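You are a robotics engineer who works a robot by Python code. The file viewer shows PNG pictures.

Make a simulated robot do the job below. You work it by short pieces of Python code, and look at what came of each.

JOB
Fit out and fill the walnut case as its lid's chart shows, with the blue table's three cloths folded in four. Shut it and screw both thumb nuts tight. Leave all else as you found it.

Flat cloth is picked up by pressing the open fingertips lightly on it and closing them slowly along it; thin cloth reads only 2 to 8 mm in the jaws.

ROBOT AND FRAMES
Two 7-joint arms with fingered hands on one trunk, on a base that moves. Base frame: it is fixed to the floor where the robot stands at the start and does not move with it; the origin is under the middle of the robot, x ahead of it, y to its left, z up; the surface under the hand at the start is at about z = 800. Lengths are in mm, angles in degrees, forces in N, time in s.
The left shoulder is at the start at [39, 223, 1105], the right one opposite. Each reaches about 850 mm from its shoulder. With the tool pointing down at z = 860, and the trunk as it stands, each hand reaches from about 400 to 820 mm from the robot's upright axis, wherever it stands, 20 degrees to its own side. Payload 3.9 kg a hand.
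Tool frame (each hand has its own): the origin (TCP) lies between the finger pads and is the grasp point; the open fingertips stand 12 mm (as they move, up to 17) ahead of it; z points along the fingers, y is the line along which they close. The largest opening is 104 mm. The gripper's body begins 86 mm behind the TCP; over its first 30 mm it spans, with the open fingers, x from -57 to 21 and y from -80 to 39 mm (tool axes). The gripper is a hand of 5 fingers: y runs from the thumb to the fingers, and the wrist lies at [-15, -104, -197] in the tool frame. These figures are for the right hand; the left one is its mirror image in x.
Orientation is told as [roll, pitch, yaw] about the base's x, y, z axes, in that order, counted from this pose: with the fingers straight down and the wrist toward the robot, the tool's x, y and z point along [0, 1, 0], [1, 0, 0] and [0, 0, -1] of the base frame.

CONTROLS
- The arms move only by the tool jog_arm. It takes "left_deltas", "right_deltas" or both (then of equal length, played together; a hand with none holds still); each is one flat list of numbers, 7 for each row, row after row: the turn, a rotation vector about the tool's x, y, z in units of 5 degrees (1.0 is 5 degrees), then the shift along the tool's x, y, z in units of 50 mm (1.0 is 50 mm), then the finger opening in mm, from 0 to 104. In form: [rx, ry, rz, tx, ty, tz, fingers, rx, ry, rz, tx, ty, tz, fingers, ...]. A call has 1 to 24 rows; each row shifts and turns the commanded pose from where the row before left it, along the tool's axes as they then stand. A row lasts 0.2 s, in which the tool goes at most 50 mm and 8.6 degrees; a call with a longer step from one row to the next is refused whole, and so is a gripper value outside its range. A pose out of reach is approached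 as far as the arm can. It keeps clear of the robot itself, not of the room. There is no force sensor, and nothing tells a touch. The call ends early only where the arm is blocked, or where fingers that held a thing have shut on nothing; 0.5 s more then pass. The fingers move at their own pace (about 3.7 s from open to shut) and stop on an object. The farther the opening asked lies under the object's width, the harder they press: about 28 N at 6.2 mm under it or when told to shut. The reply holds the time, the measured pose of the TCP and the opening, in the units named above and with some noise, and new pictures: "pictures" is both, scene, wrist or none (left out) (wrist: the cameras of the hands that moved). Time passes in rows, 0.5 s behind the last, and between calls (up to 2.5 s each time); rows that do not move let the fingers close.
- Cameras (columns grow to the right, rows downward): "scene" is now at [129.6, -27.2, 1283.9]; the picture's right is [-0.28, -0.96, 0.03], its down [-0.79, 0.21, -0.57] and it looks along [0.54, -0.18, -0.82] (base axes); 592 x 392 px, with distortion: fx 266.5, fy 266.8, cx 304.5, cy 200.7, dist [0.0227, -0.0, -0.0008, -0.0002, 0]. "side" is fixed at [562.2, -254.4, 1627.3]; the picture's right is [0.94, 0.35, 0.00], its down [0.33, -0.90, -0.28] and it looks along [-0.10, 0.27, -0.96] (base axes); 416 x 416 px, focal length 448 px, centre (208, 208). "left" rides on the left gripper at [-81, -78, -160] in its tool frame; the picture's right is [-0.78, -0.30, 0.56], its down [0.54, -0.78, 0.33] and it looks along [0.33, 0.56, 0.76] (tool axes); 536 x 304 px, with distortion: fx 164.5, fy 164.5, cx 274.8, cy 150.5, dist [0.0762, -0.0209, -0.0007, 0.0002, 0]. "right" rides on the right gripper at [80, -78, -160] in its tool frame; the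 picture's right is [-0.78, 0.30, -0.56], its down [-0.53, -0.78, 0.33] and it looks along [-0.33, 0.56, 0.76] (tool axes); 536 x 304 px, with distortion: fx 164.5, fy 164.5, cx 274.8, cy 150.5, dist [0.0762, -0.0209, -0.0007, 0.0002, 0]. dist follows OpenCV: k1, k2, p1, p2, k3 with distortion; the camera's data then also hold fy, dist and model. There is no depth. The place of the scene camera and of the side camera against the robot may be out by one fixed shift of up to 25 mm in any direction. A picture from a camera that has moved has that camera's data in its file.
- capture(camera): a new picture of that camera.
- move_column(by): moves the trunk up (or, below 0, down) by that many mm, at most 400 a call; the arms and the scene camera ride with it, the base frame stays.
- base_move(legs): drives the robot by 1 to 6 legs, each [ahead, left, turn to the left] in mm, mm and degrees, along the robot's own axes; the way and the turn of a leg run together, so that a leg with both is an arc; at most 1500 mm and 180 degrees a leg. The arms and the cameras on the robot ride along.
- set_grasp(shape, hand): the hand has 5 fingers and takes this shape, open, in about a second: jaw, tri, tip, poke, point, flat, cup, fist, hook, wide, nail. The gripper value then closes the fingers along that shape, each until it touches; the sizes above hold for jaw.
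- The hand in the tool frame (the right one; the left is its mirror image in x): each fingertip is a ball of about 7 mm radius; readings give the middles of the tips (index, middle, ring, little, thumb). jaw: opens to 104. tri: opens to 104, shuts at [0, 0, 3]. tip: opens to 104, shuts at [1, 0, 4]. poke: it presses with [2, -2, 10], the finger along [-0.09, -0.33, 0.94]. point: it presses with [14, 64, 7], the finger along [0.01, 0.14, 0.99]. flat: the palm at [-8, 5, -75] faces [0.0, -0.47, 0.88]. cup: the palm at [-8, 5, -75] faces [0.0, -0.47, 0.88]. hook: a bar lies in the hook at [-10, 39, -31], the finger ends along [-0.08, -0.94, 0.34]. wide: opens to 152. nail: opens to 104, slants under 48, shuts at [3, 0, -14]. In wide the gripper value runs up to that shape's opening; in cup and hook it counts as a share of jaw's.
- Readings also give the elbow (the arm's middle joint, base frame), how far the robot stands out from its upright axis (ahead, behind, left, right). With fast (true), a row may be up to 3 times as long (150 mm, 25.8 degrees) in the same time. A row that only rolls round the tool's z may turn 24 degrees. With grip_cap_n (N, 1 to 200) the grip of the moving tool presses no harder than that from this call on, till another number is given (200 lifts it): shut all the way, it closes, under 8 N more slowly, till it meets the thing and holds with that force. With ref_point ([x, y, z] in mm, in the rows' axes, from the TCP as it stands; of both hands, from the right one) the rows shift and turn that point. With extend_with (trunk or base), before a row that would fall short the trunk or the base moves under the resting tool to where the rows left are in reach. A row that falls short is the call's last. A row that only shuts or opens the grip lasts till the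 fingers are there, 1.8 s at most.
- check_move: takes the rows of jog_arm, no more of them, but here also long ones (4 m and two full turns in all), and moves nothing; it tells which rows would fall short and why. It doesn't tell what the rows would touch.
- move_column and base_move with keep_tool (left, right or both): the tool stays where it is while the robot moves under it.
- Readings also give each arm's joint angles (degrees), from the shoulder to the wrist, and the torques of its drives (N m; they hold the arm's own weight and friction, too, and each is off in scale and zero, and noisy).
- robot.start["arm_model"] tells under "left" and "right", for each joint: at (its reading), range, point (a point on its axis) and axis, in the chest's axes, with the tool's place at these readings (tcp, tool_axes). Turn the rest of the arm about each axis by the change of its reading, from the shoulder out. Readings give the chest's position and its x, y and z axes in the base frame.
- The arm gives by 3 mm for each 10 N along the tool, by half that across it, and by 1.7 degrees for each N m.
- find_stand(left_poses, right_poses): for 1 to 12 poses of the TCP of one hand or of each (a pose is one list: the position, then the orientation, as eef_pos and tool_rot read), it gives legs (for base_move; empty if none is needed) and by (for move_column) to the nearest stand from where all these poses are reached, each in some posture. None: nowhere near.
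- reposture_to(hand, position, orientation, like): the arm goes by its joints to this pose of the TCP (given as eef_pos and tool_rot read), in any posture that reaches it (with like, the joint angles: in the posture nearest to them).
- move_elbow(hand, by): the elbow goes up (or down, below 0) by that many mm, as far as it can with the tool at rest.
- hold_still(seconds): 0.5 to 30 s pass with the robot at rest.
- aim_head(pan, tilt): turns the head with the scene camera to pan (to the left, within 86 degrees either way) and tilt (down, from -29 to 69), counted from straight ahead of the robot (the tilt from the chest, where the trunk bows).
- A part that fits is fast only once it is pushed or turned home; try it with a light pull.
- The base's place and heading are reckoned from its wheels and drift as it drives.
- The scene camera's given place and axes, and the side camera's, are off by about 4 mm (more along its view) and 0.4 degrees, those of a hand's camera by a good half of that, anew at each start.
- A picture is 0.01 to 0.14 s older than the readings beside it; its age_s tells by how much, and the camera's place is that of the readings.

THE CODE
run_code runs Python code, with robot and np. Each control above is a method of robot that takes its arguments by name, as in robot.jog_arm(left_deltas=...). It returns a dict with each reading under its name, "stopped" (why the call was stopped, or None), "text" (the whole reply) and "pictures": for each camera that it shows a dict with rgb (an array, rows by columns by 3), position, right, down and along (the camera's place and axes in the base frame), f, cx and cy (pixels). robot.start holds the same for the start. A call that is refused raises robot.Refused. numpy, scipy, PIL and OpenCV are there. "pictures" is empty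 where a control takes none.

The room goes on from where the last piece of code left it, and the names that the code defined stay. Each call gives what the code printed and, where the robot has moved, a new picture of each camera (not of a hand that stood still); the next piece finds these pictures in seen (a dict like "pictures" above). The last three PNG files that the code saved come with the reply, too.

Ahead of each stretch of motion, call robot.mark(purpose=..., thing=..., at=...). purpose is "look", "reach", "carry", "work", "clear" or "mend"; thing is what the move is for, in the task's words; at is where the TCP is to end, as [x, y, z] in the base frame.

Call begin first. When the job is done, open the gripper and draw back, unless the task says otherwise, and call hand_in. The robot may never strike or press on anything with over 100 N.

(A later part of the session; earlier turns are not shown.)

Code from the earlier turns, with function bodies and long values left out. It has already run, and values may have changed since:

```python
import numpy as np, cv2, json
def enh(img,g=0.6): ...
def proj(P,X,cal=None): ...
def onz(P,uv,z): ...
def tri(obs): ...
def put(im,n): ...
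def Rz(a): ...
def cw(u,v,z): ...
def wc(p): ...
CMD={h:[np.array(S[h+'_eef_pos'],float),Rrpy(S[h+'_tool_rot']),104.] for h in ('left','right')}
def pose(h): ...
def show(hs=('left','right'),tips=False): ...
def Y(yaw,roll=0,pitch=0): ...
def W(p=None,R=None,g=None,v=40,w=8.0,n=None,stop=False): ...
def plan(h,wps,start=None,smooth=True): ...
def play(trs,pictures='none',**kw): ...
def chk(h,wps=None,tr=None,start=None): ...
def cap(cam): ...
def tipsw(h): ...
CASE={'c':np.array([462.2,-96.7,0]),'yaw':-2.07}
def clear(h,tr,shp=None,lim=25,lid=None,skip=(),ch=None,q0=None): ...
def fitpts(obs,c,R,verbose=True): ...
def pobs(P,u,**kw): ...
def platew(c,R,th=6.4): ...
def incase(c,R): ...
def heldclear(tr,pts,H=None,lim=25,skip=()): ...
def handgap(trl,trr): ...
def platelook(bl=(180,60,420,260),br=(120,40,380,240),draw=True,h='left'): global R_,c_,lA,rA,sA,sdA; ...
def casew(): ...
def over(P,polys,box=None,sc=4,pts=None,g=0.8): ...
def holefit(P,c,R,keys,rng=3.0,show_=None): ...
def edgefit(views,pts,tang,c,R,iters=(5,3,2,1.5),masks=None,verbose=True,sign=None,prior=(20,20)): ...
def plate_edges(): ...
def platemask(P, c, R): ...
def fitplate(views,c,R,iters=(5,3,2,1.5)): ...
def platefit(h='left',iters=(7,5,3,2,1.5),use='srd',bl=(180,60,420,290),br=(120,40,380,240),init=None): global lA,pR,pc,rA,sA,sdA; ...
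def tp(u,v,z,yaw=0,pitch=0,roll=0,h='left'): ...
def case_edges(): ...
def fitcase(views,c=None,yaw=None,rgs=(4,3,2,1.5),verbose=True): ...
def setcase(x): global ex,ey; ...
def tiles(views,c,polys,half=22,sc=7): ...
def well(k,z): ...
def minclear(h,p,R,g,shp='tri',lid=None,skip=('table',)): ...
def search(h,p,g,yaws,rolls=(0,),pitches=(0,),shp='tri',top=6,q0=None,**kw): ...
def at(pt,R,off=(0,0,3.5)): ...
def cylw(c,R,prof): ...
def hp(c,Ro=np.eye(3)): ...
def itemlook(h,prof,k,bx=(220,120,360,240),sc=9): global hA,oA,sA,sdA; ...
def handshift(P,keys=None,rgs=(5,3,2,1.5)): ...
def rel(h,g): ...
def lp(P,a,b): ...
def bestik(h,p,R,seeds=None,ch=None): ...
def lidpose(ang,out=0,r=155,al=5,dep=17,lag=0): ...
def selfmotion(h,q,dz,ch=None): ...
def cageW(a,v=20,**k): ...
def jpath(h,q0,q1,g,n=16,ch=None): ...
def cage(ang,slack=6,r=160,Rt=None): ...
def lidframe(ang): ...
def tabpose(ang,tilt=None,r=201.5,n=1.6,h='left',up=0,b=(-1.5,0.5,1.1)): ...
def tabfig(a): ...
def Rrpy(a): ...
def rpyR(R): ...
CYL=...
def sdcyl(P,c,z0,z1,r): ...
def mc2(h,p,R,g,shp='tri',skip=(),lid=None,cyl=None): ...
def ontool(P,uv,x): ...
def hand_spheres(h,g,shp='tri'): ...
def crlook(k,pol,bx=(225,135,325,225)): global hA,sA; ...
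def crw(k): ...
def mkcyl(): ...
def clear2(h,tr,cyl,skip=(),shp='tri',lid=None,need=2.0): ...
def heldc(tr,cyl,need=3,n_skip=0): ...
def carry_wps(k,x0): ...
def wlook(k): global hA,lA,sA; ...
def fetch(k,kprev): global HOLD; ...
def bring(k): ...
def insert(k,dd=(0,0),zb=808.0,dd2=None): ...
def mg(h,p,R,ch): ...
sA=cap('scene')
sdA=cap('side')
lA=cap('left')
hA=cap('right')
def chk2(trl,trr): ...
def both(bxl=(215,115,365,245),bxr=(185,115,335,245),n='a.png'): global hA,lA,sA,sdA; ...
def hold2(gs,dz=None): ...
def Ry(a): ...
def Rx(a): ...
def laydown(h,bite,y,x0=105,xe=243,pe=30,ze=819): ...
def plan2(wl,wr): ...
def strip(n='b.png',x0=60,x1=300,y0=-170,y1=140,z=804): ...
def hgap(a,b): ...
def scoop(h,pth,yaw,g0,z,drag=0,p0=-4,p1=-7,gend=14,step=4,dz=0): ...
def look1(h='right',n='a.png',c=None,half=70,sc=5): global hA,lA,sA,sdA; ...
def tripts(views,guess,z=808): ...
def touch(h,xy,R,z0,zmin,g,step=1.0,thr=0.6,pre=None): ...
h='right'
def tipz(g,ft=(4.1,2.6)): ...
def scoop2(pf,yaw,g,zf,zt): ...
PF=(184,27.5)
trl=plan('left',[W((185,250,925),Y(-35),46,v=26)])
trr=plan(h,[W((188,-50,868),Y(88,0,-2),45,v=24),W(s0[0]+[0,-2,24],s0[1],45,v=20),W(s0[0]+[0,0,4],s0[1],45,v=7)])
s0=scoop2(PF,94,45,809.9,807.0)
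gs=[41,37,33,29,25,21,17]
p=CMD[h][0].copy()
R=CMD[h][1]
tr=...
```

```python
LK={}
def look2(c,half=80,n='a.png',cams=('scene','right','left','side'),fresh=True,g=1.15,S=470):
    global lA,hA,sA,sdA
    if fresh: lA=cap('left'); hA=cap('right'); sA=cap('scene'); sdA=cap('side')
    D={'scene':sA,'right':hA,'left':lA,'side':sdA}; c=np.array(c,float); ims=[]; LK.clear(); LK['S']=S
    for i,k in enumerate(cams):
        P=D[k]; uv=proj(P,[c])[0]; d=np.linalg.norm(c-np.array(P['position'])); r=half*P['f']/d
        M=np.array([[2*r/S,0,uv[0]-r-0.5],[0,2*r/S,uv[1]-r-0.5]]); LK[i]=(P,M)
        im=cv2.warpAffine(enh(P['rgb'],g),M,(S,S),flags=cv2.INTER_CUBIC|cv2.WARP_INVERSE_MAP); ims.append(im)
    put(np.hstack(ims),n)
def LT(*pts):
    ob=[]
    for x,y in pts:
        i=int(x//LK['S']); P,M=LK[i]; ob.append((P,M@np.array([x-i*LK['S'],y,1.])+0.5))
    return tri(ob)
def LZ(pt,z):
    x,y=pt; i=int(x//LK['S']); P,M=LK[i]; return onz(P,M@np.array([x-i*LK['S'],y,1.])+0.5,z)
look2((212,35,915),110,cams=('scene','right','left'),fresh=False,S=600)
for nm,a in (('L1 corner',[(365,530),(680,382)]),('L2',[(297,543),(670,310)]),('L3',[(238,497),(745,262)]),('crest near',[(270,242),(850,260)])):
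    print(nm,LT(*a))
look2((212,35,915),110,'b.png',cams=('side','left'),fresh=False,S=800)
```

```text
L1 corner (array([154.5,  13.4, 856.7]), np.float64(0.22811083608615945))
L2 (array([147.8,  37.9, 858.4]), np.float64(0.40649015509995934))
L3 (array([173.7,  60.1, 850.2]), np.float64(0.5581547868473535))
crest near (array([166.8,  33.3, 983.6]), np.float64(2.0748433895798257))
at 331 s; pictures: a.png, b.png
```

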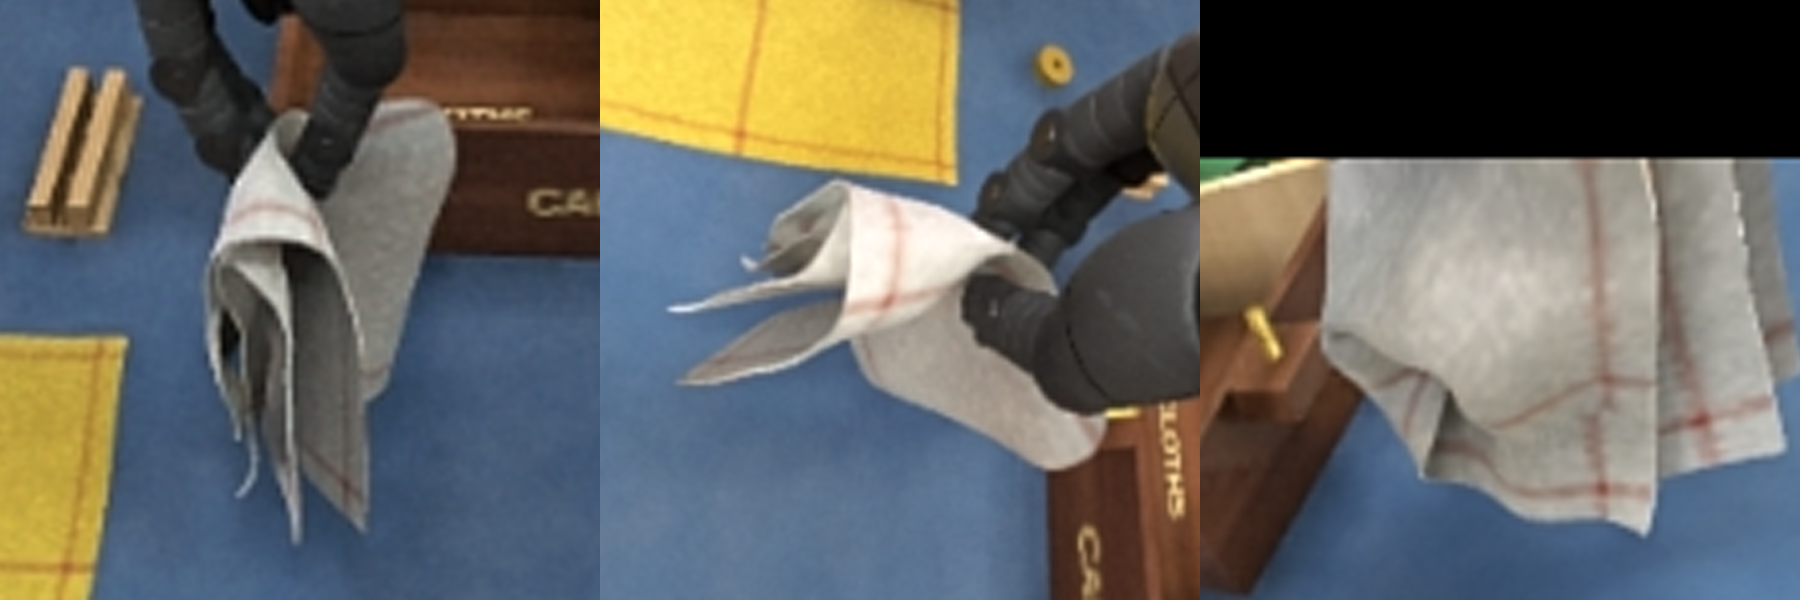

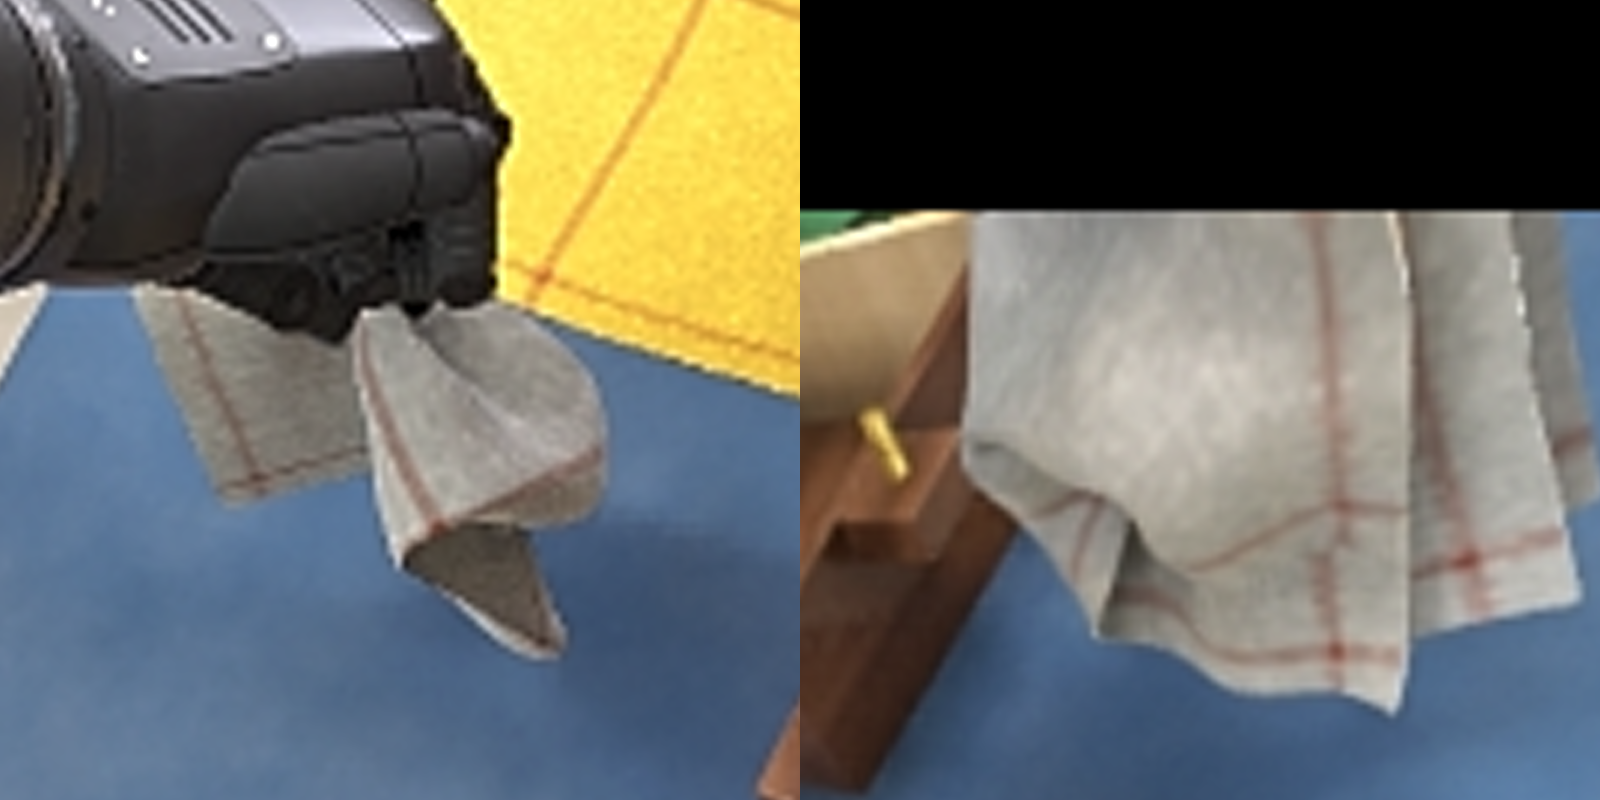

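```python
YC=CASE['yaw']
def CP(u,z,pt,v=82,yaw=0): return cw(u,v,z),Y(YC+yaw,0,pt)
for u,z,pt,g in ((35,1030,-20,0),(35,975,-25,0),(68,960,-28,0),(68,928,-28,0),(20,890,-22,0),(-12,860,-15,0),(-33,836,-8,0),(-42,821,-5,0),(-42,821,0,0),(-42,821,8,0),(-42,821,0,20),(-42,821,8,20),(-36,821,0,20),(-36,821,8,24)):
    p,R=CP(u,z,pt); print(u,z,pt,g,mg(h,p,R,None),mc2(h,p,R,g)[:3])
```

```text
35 1030 -20 0 31 [(73.1, 'lid', 'finger'), (75.0, 'lugs', 'finger'), (141.0, 'beam', 'finger')]
35 975 -25 0 34 [(63.9, 'lid', 'finger'), (81.7, 'lugs', 'finger'), (102.6, 'back', 'finger')]
68 960 -28 0 30 [(29.8, 'lid', 'finger'), (61.4, 'lugs', 'finger'), (76.4, 'back', 'thumb')]
68 928 -28 0 29 [(23.2, 'lid', 'finger'), (46.3, 'back', 'thumb'), (77.9, 'lugs', 'finger')]
20 890 -22 0 34 [(52.2, 'back', 'finger'), (58.7, 'studL', 'thumb'), (59.5, 'lid', 'finger')]
-12 860 -15 0 35 [(24.3, 'studL', 'thumb'), (29.4, 'front', 'thumb'), (40.5, 'div', 'curled')]
-33 836 -8 0 35 [(5.2, 'front', 'thumb'), (6.5, 'studL', 'thumb'), (29.5, 'div', 'curled')]
-42 821 -5 0 35 [(-5.8, 'front', 'thumb'), (-1.8, 'studL', 'thumb'), (29.0, 'div', 'curled')]
-42 821 0 0 33 [(-1.0, 'front', 'thumb'), (4.5, 'studL', 'thumb'), (29.0, 'div', 'curled')]
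-42 821 8 0 29 [(7.6, 'front', 'thumb'), (13.8, 'studL', 'thumb'), (28.9, 'div', 'curled')]
-42 821 0 20 33 [(-4.9, 'front', 'thumb'), (1.9, 'studL', 'thumb'), (29.0, 'div', 'curled')]
-42 821 8 20 29 [(4.0, 'front', 'thumb'), (9.8, 'studL', 'thumb'), (28.9, 'div', 'curled')]
-36 821 0 20 32 [(1.0, 'front', 'thumb'), (7.9, 'studL', 'thumb'), (29.0, 'div', 'curled')]
-36 821 8 24 28 [(8.9, 'front', 'thumb'), (15.0, 'studL', 'thumb'), (28.9, 'div', 'curled')]
at 331 s; pictures: none, as the robot has not moved
```

```python
w=[W((262,20,1028),Y(45,0,-5),0,v=26,w=7),W((370,-10,1040),Y(12,0,-14),0,v=28,w=7),W(*CP(25,1025,-20),0,v=26,w=7),W(*CP(38,978,-25),0,v=18),W(*CP(72,948,-28),0,v=14)]
tr=plan(h,w); print(len(tr)); print(chk(h,tr=tr)[:120]); clear(h,tr,skip=('table',)); handgap([CMD['left']],tr); clear2(h,tr,CYL,need=10)
robot.mark(purpose='carry',thing='grey cloth folded in four, into the left compartment',at=[float(x) for x in cw(-38,82,821)])
play({h:tr}); show(h,True); look2(cw(45,80,870),120)
```

```text
20
every row is in reach
right fingertips at the last pose, as now bent (base frame): [[529.0, -24.0, 949.0], [529.0, -41.0
ik err 0.0 margin 29 end q [ 95.   6. -96.  51.  32. -50.  75.] {'lid': (23.4, 'finger', 19)}
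hands (137, 'finger', 'finger', 0)
{}
right t 335.4 [521.4, -32.2, 947.9] [0.2, -28.0, -3.2] gap 4.2 | cmd [521.4 -31.9 948. ] [  0.  -28.   -3.1] 0.0 | q [95.6, 6.0, -96.5, 51.7, 32.2, -50.2, 75.5] elbow [108.0, -239.0, 1101.0]
   tips [[9.6, 7.0, 2.8], [-8.3, 7.7, 2.9], [-26.5, -3.6, -65.8], [-36.4, -5.8, -69.8], [-0.6, -7.5, 1.8]] torques [18.38, 0.2, 6.72, -0.5, -0.7, 0.28, 0.04]
at 336 s; pictures: scene, right, side, a.png
```

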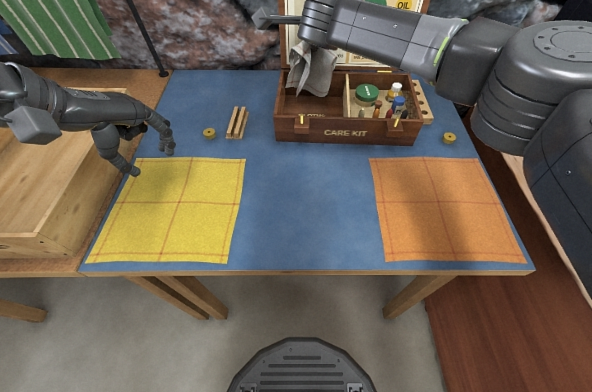

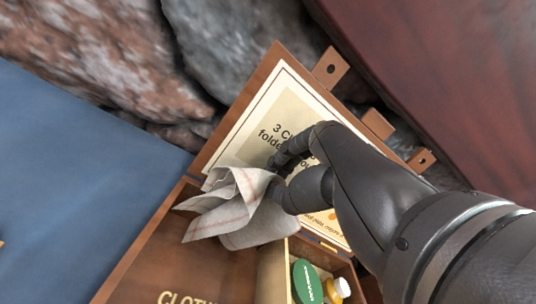

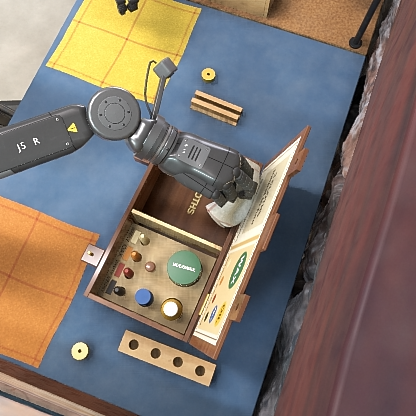

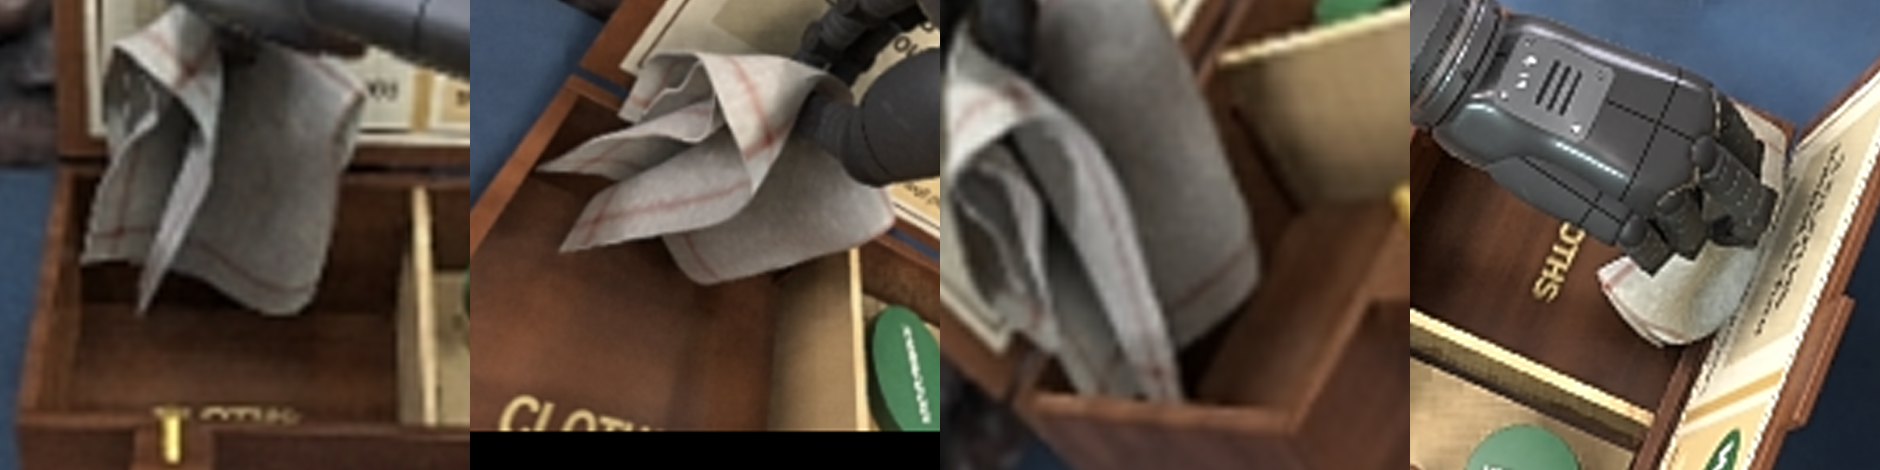

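```python
for nm,a in (('L1',[(140,315),(560,250)]),('L2',[(84,262),(540,168)]),('M1 low',[(295,315),(705,285)]),('C',[(362,95),(893,222),(1597,275)]),('crest near',[(160,85),(735,140)])):
    X,e=LT(*a); print(nm,np.round(wc(X),0),round(e,1))
look2(cw(60,80,880),90,'b.png',cams=('scene','right'),fresh=False,S=900,g=0.75)
```

```text
L1 [ 42. 126. 829.] 0.5
L2 [ 62. 152. 843.] 0.3
M1 low [ 53.  52. 822.] 0.8
C [ 38.  31. 938.] 1.3
crest near [ 27. 112. 946.] 0.4
at 336 s; pictures: b.png
```

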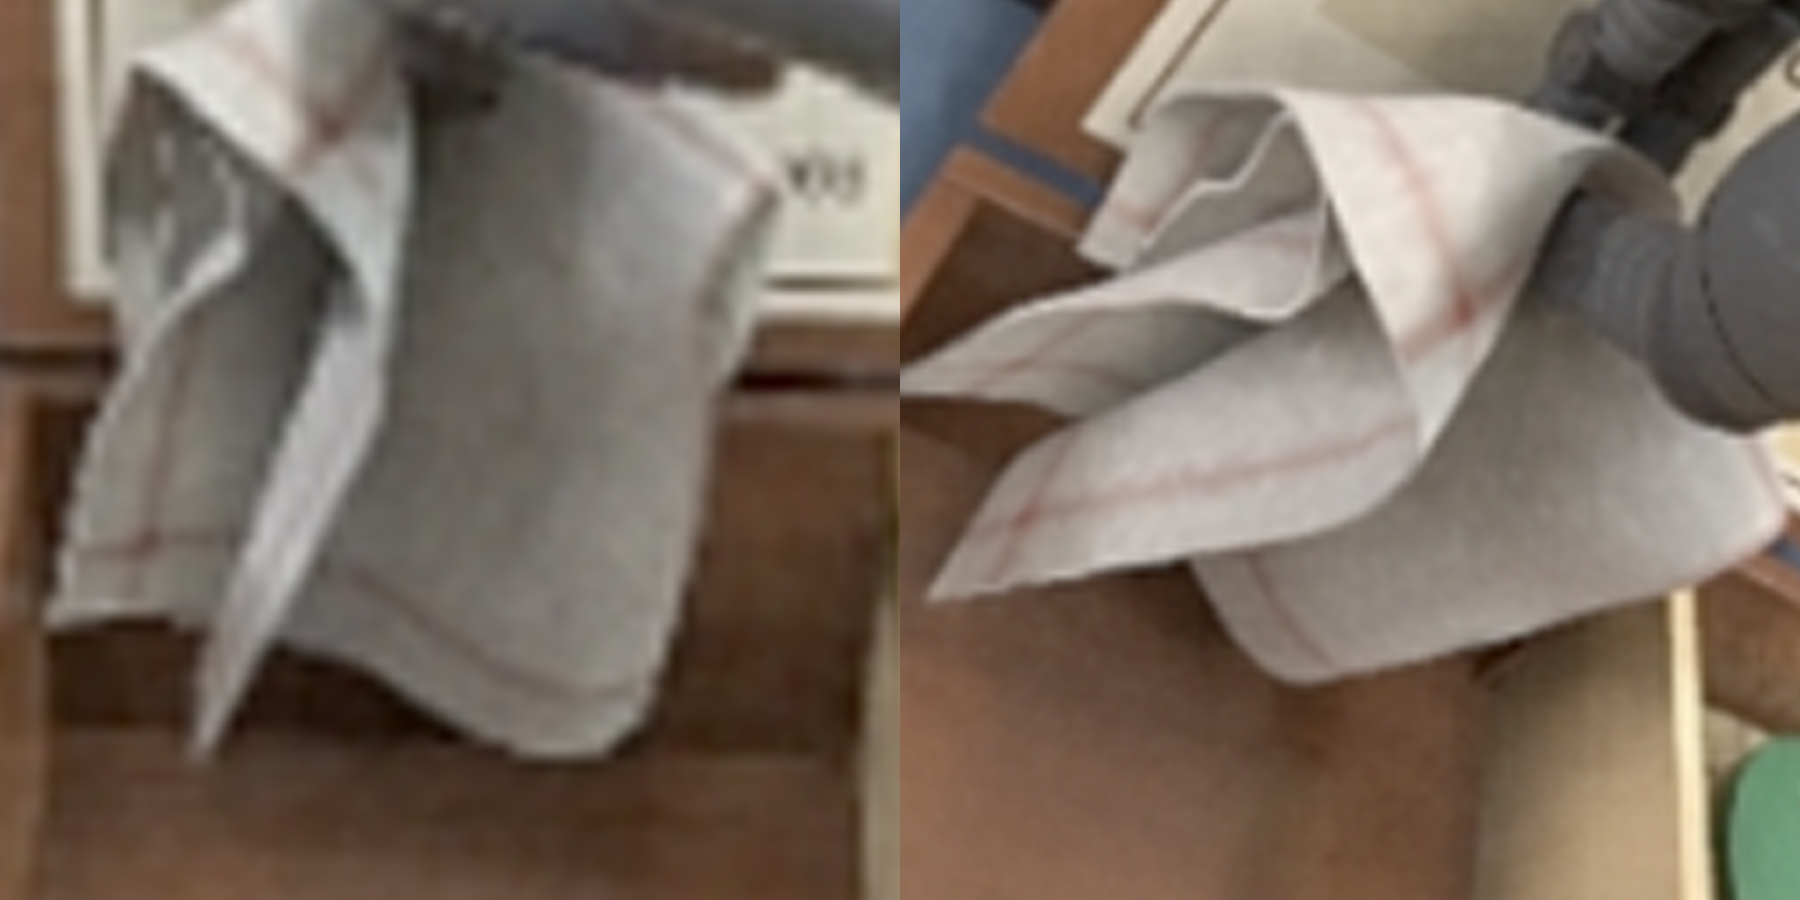

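```python
w=[W(*CP(75,929,-28,76),0,v=10),W(*CP(52,915,-26,75),0,v=12),W(*CP(21,889,-20,76),0,v=15),W(*CP(-11,859,-10,77),0,v=15),W(*CP(-31,837,0,78),0,v=12),W(*CP(-39,824,6,78),0,v=8)]
tr=plan(h,w); print(len(tr)); print(chk(h,tr=tr)[:120]); clear2(h,tr,CYL,need=5)
play({h:tr}); show(h,True); look2(cw(0,80,825),110,cams=('scene','right','side'),S=620,g=0.75)
```

```text
16
every row is in reach
right fingertips at the last pose, as now bent (base frame): [[417.0, -21.0, 820.0], [417.0, -38.0
{'front': (9.2, 'thumb', 15.5)}
right t 339.7 [410.3, -30.0, 824.4] [0.2, 5.8, -3.1] gap 2.0 | cmd [410.3 -29.8 824. ] [ 0.   6.  -3.1] 0.0 | q [89.7, 7.9, -93.0, 54.9, 61.2, -64.4, 57.9] elbow [105.0, -250.0, 1068.9]
   tips [[7.1, 6.5, 4.3], [-9.6, 8.0, 3.7], [-26.5, -3.6, -65.8], [-36.4, -5.8, -69.8], [-0.2, -8.2, 3.7]] torques [16.97, -0.33, 6.27, -0.11, -0.3, 0.19, 0.0]
at 340 s; pictures: scene, right, side, a.png
```

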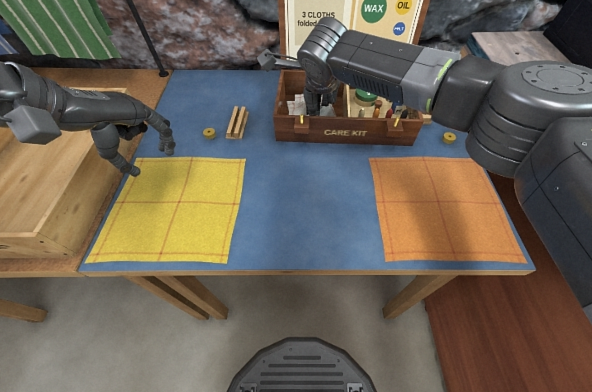

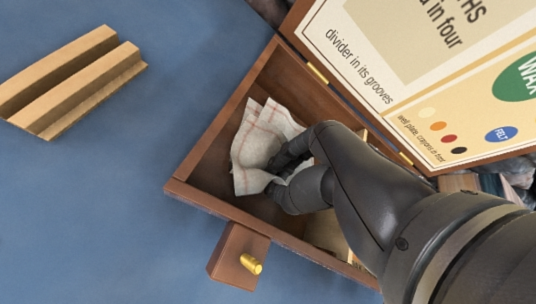

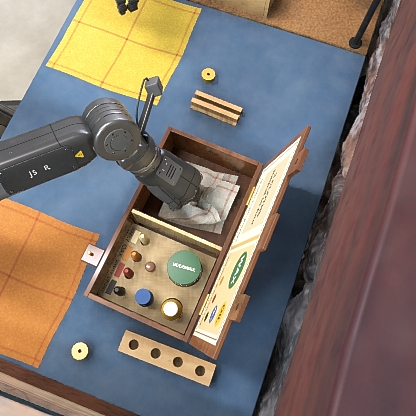

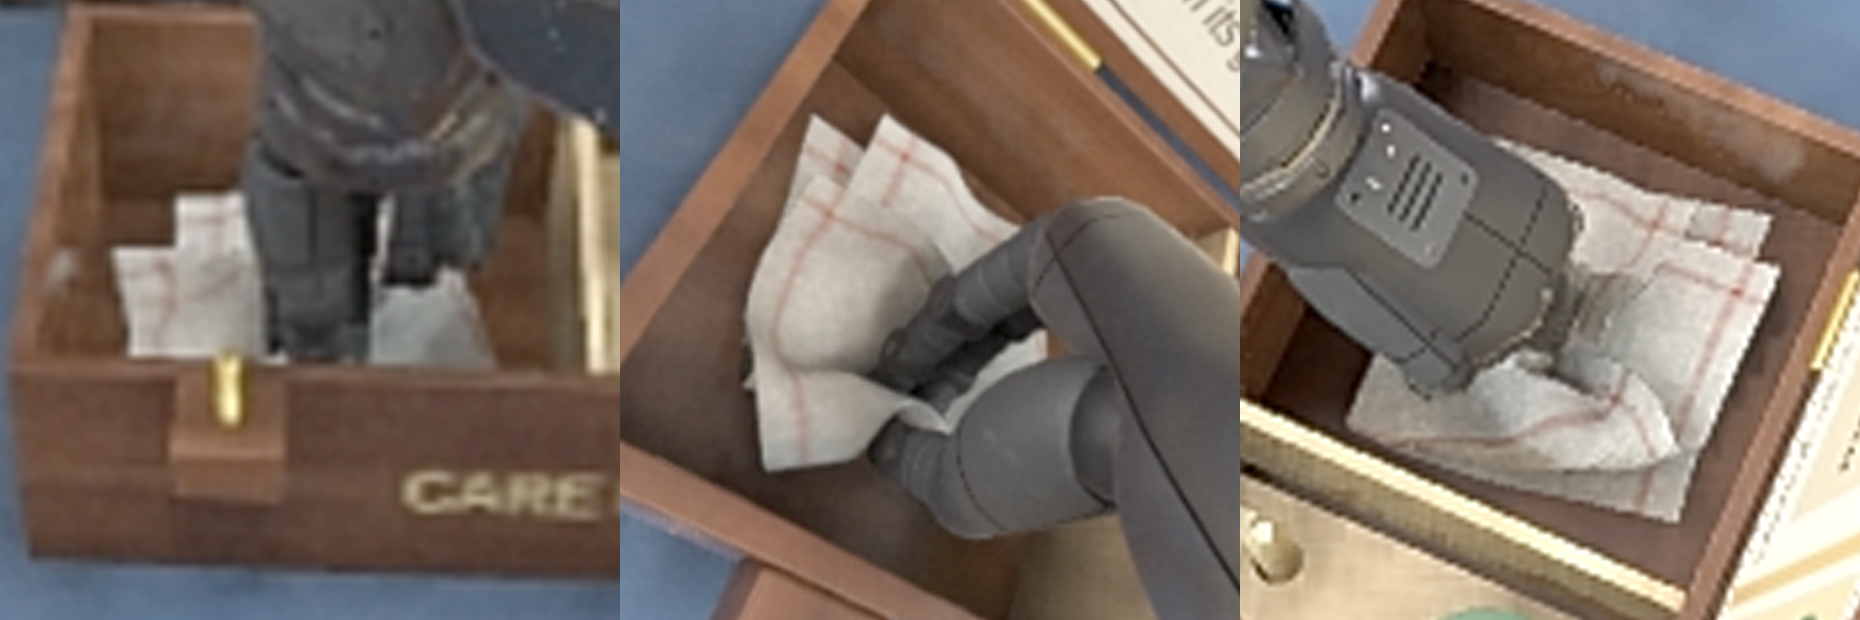

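```python
tr=[]
for g,u,z in ((0,-39,822.8),(7,-38,822.3),(13,-35,822.3),(19,-32,822.5),(25,-29,822.7),(30,-26,823)):
    tr.append((*CP(u,z,5,78),float(g)))
tr+=plan(h,[W(*CP(-25,834,5,78),32,v=7),W(*CP(-25,880,2,78),36,v=20),W(*CP(-60,930,0,70),42,v=26),W((290,-70,945),Y(15),46,v=30)],start=tr[-1])
clear2(h,tr,CYL,need=5); clear(h,tr,skip=('table',))
robot.mark(purpose='clear',thing='grey cloth in the left compartment',at=[290,-70,945])
play({h:tr}); show(h); look2(cw(0,80,815),110,cams=('scene','right','side'),S=620,g=0.75)
def inbox(n='b.png',z=812,cams=None):
    ims=[]
    for P in (cams or (sdA,hA)):
        us=np.arange(100,-100,-1/4); vs=np.arange(175,-20,-1/4); UU,VV=np.meshgrid(us,vs,indexing='ij')
        pts=cw(0,0,z)+np.stack([UU.ravel(),VV.ravel(),0*UU.ravel()],1)@Rz(CASE['yaw']).T
        uv=proj(P,pts).reshape(UU.shape+(2,)).astype(np.float32)-0.5; im=cv2.remap(enh(P['rgb'],0.9),uv[...,0],uv[...,1],cv2.INTER_CUBIC)
        for u in (-50,0,50): cv2.line(im,(0,(100-u)*4),(12,(100-u)*4),(0,255,255),2); cv2.putText(im,str(u),(14,(100-u)*4+4),0,0.5,(0,255,255),1)
        for v in (0,50,100,150): cv2.line(im,((175-v)*4,0),((175-v)*4,12),(0,255,255),2); cv2.putText(im,str(v),((175-v)*4+3,24),0,0.5,(0,255,255),1)
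        ims.append(im)
    put(np.hstack(ims),n)
inbox()
```

```text
{'front': (7.2, 'thumb', 1.5), 'studL': (14.0, 'thumb', 1.5)}
ik err 0.0 margin 29 end q [101.  33. -89. 102.  64. -71.  58.] {'front': (7.2, 'thumb', 1), 'studL': (14.0, 'thumb', 1)}
right t 343.7 [289.7, -69.5, 945.1] [-0.2, -0.3, 15.0] gap 44.4 | cmd [290. -70. 945.] [ 0.  0. 15.] 46.0 | q [100.1, 33.1, -88.7, 102.2, 62.9, -71.7, 58.5] elbow [64.0, -387.0, 1127.0]
at 344 s; pictures: scene, right, side, a.png, b.png
```

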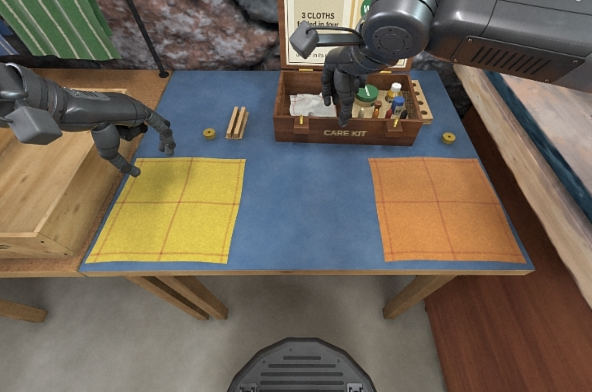

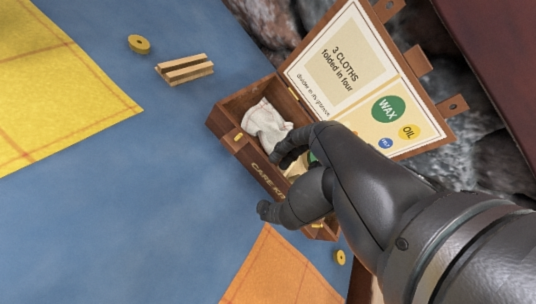

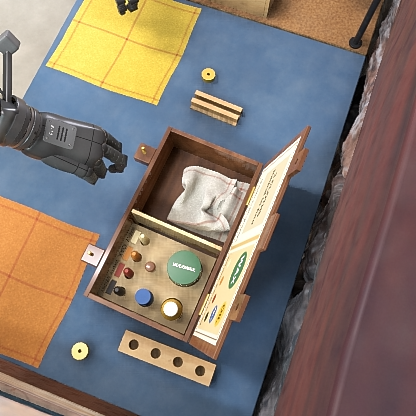

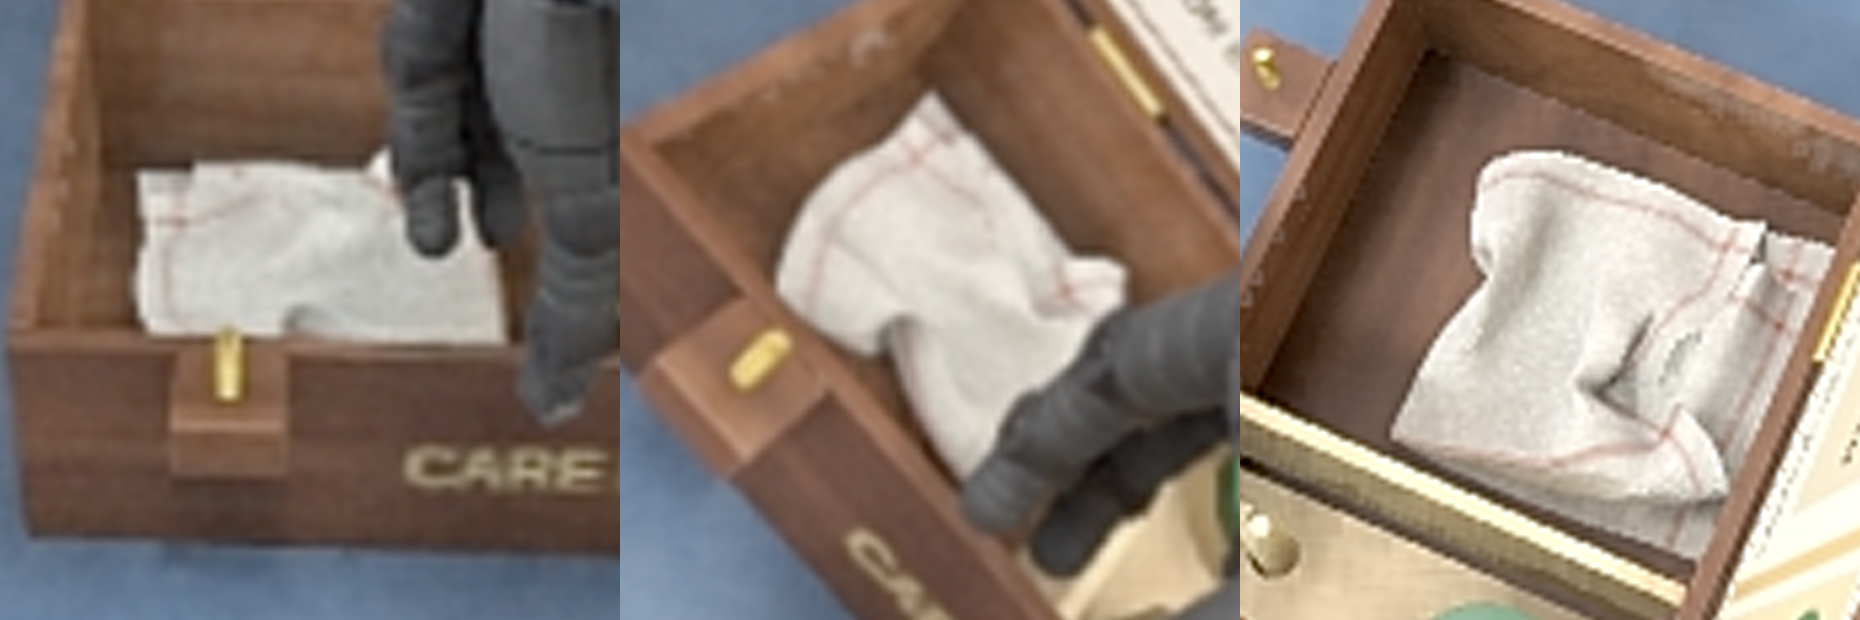

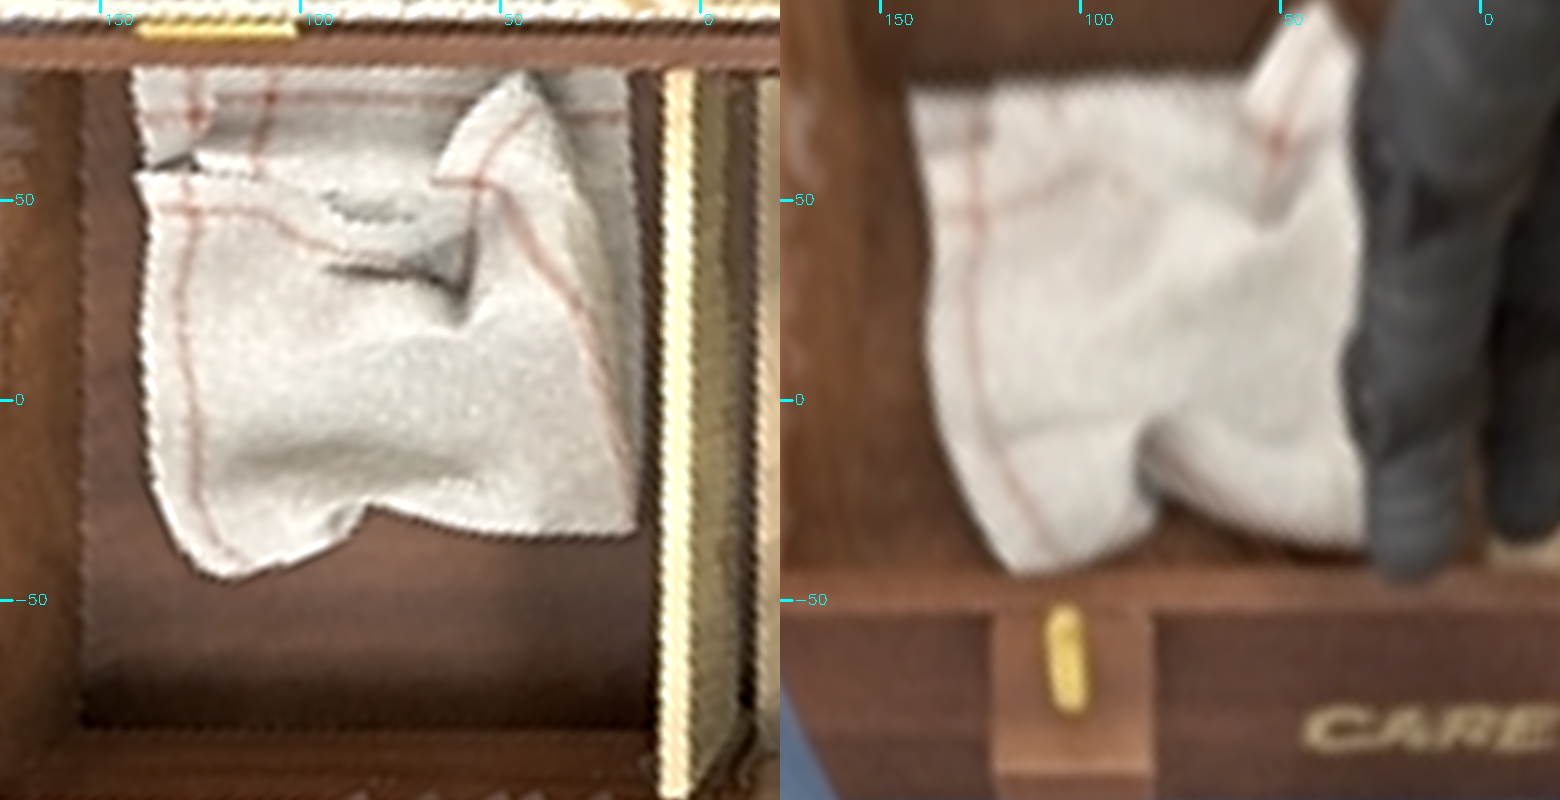

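```python
for yaw,roll in ((60,0),(45,0),(70,0),(60,10),(60,-10)):
    R=Y(YC+yaw,roll,-1.5)
    print(yaw,roll,[(mg(h,cw(u,v,822.5),R,None),mc2(h,cw(u,v,822.5),R,42)[0]) for u,v in ((-6,92),(24,78))])
# heights of the top layer
look2(cw(20,80,815),90,cams=('side','right','scene'),fresh=False,S=620,g=1.0)
```

```text
60 0 [(7, (13.6, 'lwall', 'finger')), (-41, (1.7, 'back', 'curled'))]
45 0 [(29, (18.3, 'lwall', 'finger')), (-6, (4.6, 'back', 'curled'))]
70 0 [(-24, (12.0, 'lwall', 'finger')), (-60, (1.6, 'back', 'curled'))]
60 10 [(-37, (17.3, 'lwall', 'finger')), (-72, (-8.4, 'back', 'curled'))]
60 -10 [(30, (9.9, 'lwall', 'finger')), (-3, (8.1, 'back', 'curled'))]
at 344 s; pictures: a.png
```

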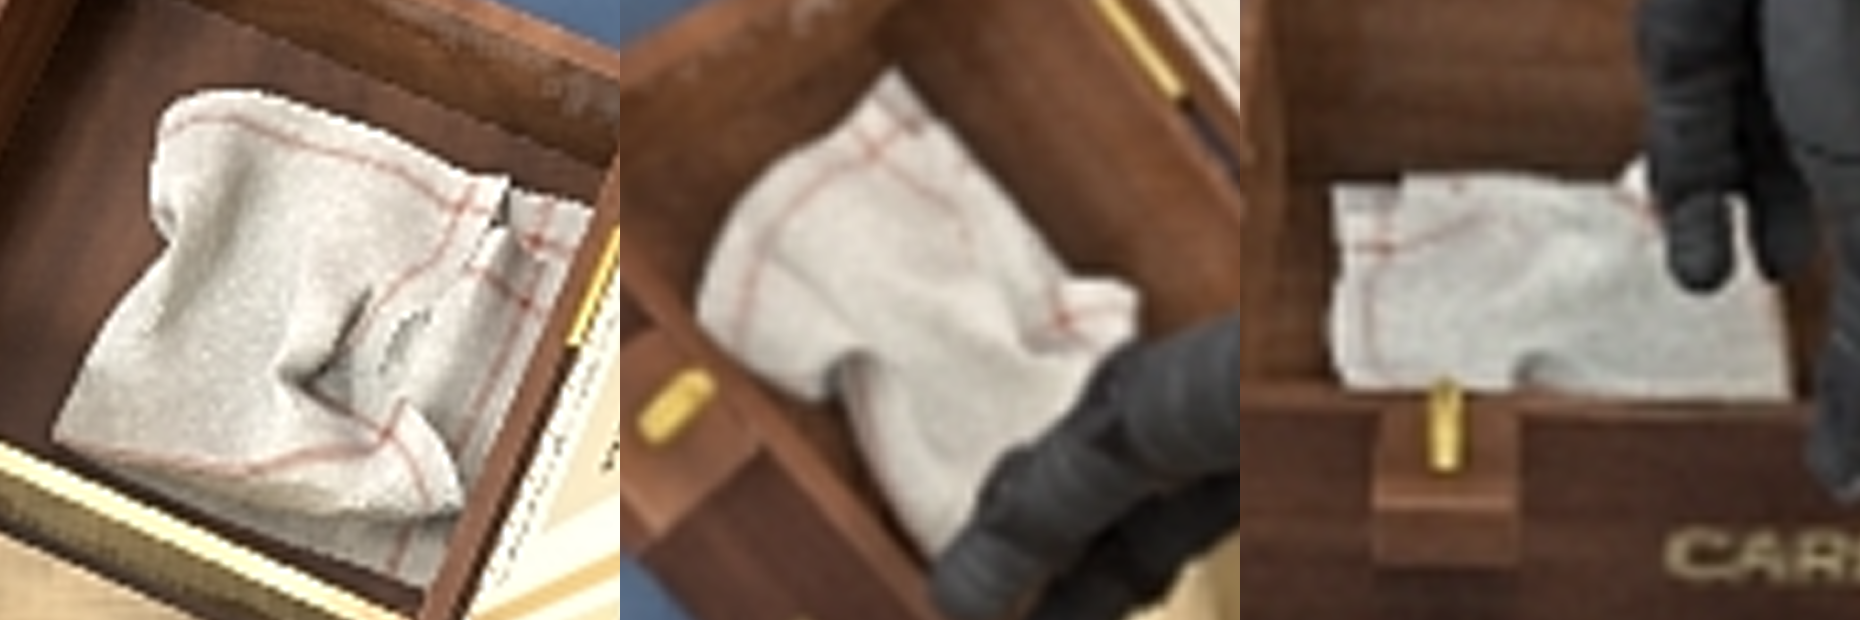

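```python
R=Y(YC,0,-26); pa=cw(42,103,825); pb=cw(66,93,821)
print(mg(h,pa,R,None),mg(h,pb,R,None),mc2(h,pb,R,0)[:3])
pre=[W(cw(-60,85,935),Y(YC+6,0,-12),22,v=28),W(cw(25,100,890),Y(YC,0,-24),0,v=24),W(cw(41,103,845),R,0,v=16)]
tr=plan(h,pre+[W(pa,R,0,v=6),W(pb,R,0,v=6)]); clear2(h,tr,CYL,need=3); clear(h,tr,skip=('table',))
robot.mark(purpose='mend',thing='grey cloth, smooth its top layer',at=[float(x) for x in pb])
def touch(h,xy,R,z0,zmin,g,step=1.0,thr=0.5,pre=None):
    tr=plan(h,(pre or [])+[W((xy[0],xy[1],z0),R,g,v=5)]); play({h:tr}); b=pose(h)[0][2]-z0; z=z0; out=[(z0,round(float(b),1))]
    while z-step>=zmin-1e-6:
        z-=step; play({h:[(np.array([xy[0],xy[1],z]),R,g)]}); d=pose(h)[0][2]-z; out.append((z,round(float(d),1))); b=min(b,d)
        if d-b>thr: break
    print(out); return z
z=touch(h,pa[:2],R,823.2,819.6,0.,step=1.2,pre=pre)
show(h,True); print([np.round(wc(t),1) for t in tipsw(h)[[0,1,4]]]); look2(cw(35,90,815),80,cams=('side','right','scene'),S=620,g=1.0)
```

```text
26 22 [(-2.4, 'back', 'finger'), (3.4, 'studL', 'flange'), (8.5, 'lid', 'finger')]
{'studL': (-2.4, 'flange', 16.5), 'back': (-2.4, 'finger', 20.5), 'lid': (8.5, 'finger', 20.5)}
Traceback (most recent call last):
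  File "code156", line 4, in <module>
    tr=plan(h,pre+[W(pa,R,0,v=6),W(pb,R,0,v=6)]); clear2(h,tr,CYL,need=3); clear(h,tr,skip=('table',))
                                                  ~~~~~~^^^^^^^^^^^^^^^^^
  File "code99", line 13, in clear2
    print(best); assert all(v[0]>=need for v in best.values()),'too close'
                        ~~~^^^^^^^^^^^^^^^^^^^^^^^^^^^^^^^^^^^
AssertionError: too close
at 344 s; pictures: none, as the robot has not moved
```

```python
for pt in (-15,-18,-20):
    R=Y(YC,0,pt); print(pt,[(mg(h,p_,R,None),mc2(h,p_,R,0)[:2]) for p_ in (cw(35,106,821),cw(56,98,821))])
R=Y(YC,0,-19); pa=cw(35,106,825); pb=cw(56,98,821)
pre=[W(cw(-60,85,940),Y(YC+6,0,-10),22,v=28),W(cw(22,103,890),Y(YC,0,-18),0,v=24),W(cw(34,106,845),R,0,v=16)]
tr=plan(h,pre+[W(pa-[0,0,5],R,0,v=6),W(pb,R,0,v=6)]); clear2(h,tr,CYL,need=2); print(chk(h,tr=tr)[:60])
robot.mark(purpose='mend',thing='grey cloth, smooth its top layer',at=[float(x) for x in pb])
def touch(h,xy,R,z0,zmin,g,step=1.0,thr=0.5,pre=None):
    tr=plan(h,(pre or [])+[W((xy[0],xy[1],z0),R,g,v=5)]); play({h:tr}); b=pose(h)[0][2]-z0; z=z0; out=[(z0,round(float(b),1))]
    while z-step>=zmin-1e-6:
        z-=step; play({h:[(np.array([xy[0],xy[1],z]),R,g)]}); d=pose(h)[0][2]-z; out.append((z,round(float(d),1))); b=min(b,d)
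        if d-b>thr: break
    print(out); return z
z=touch(h,pa[:2],R,822.4,818.8,0.,step=1.2,pre=pre)
show(h,True); print([np.round(wc(t),1) for t in tipsw(h)[[0,1,4]]]); look2(cw(35,90,815),80,cams=('side','right','scene'),S=620,g=1.0)
```

```text
-15 [(22, [(18.8, 'back', 'finger'), (19.5, 'studL', 'flange')]), (18, [(-2.2, 'back', 'finger'), (9.3, 'lid', 'finger')])]
-18 [(24, [(12.0, 'studL', 'flange'), (21.4, 'back', 'finger')]), (20, [(0.4, 'back', 'finger'), (11.6, 'lid', 'finger')])]
-20 [(24, [(7.2, 'studL', 'flange'), (23.2, 'back', 'finger')]), (21, [(2.2, 'back', 'finger'), (13.2, 'lid', 'finger')])]
{'studL': (9.7, 'flange', 16.5), 'back': (1.3, 'finger', 20.5), 'lid': (12.4, 'finger', 20.5)}
Traceback (most recent call last):
  File "code157", line 5, in <module>
    tr=plan(h,pre+[W(pa-[0,0,5],R,0,v=6),W(pb,R,0,v=6)]); clear2(h,tr,CYL,need=2); print(chk(h,tr=tr)[:60])
                                                          ~~~~~~^^^^^^^^^^^^^^^^^
  File "code99", line 13, in clear2
    print(best); assert all(v[0]>=need for v in best.values()),'too close'
                        ~~~^^^^^^^^^^^^^^^^^^^^^^^^^^^^^^^^^^^
AssertionError: too close
at 344 s; pictures: none, as the robot has not moved
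```

```python
R=Y(YC,0,-19); pa=cw(33,106,825); pb=cw(53,99,821)
pre=[W(cw(-60,85,940),Y(YC+6,0,-10),22,v=28),W(cw(22,103,890),Y(YC,0,-18),0,v=24),W(cw(32,106,845),R,0,v=16)]
tr=plan(h,pre+[W(pa-[0,0,5],R,0,v=6),W(pb,R,0,v=6)]); clear2(h,tr,CYL,need=3); print(chk(h,tr=tr)[:60])
robot.mark(purpose='mend',thing='grey cloth, smooth its top layer',at=[float(x) for x in pb])
def touch(h,xy,R,z0,zmin,g,step=1.0,thr=0.5,pre=None):
    tr=plan(h,(pre or [])+[W((xy[0],xy[1],z0),R,g,v=5)]); play({h:tr}); b=pose(h)[0][2]-z0; z=z0; out=[(z0,round(float(b),1))]
    while z-step>=zmin-1e-6:
        z-=step; play({h:[(np.array([xy[0],xy[1],z]),R,g)]}); d=pose(h)[0][2]-z; out.append((z,round(float(d),1))); b=min(b,d)
        if d-b>thr: break
    print(out); return z
z=touch(h,pa[:2],R,822.4,818.8,0.,step=1.2,pre=pre)
show(h,True); print([np.round(wc(t),1) for t in tipsw(h)[[0,1,4]]]); look2(cw(35,90,815),80,cams=('side','right','scene'),S=620,g=1.0)
```

```text
{'studL': (9.2, 'flange', 16.5), 'back': (4.3, 'finger', 20.5)}
every row is in reach
right fingertips at the last pose, as 
[(822.4, 1.0), (821.1999999999999, 1.9)]
right t 348.4 [483.6, -6.0, 823.1] [-0.1, -18.9, -3.1] gap 0.0 | cmd [483.7  -5.8 821.2] [ -0.  -19.   -3.1] 0.0 | q [85.3, 1.7, -96.8, 47.6, 31.3, -50.2, 76.7] elbow [102.0, -215.0, 1043.0]
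   tips [[8.2, 0.4, 3.5], [-10.1, -0.5, 3.2], [-24.5, -4.7, -64.8], [-36.5, -4.6, -70.0], [-0.8, -5.3, 2.3]] torques [15.25, -0.97, 4.85, -0.34, -0.24, 0.13, -0.04]
[array([ 34.4, 114. , 819.9]), array([ 33.4,  95.7, 819.9]), array([ 28.6, 105. , 819.2])]
at 348 s; pictures: scene, right, side, a.png
```

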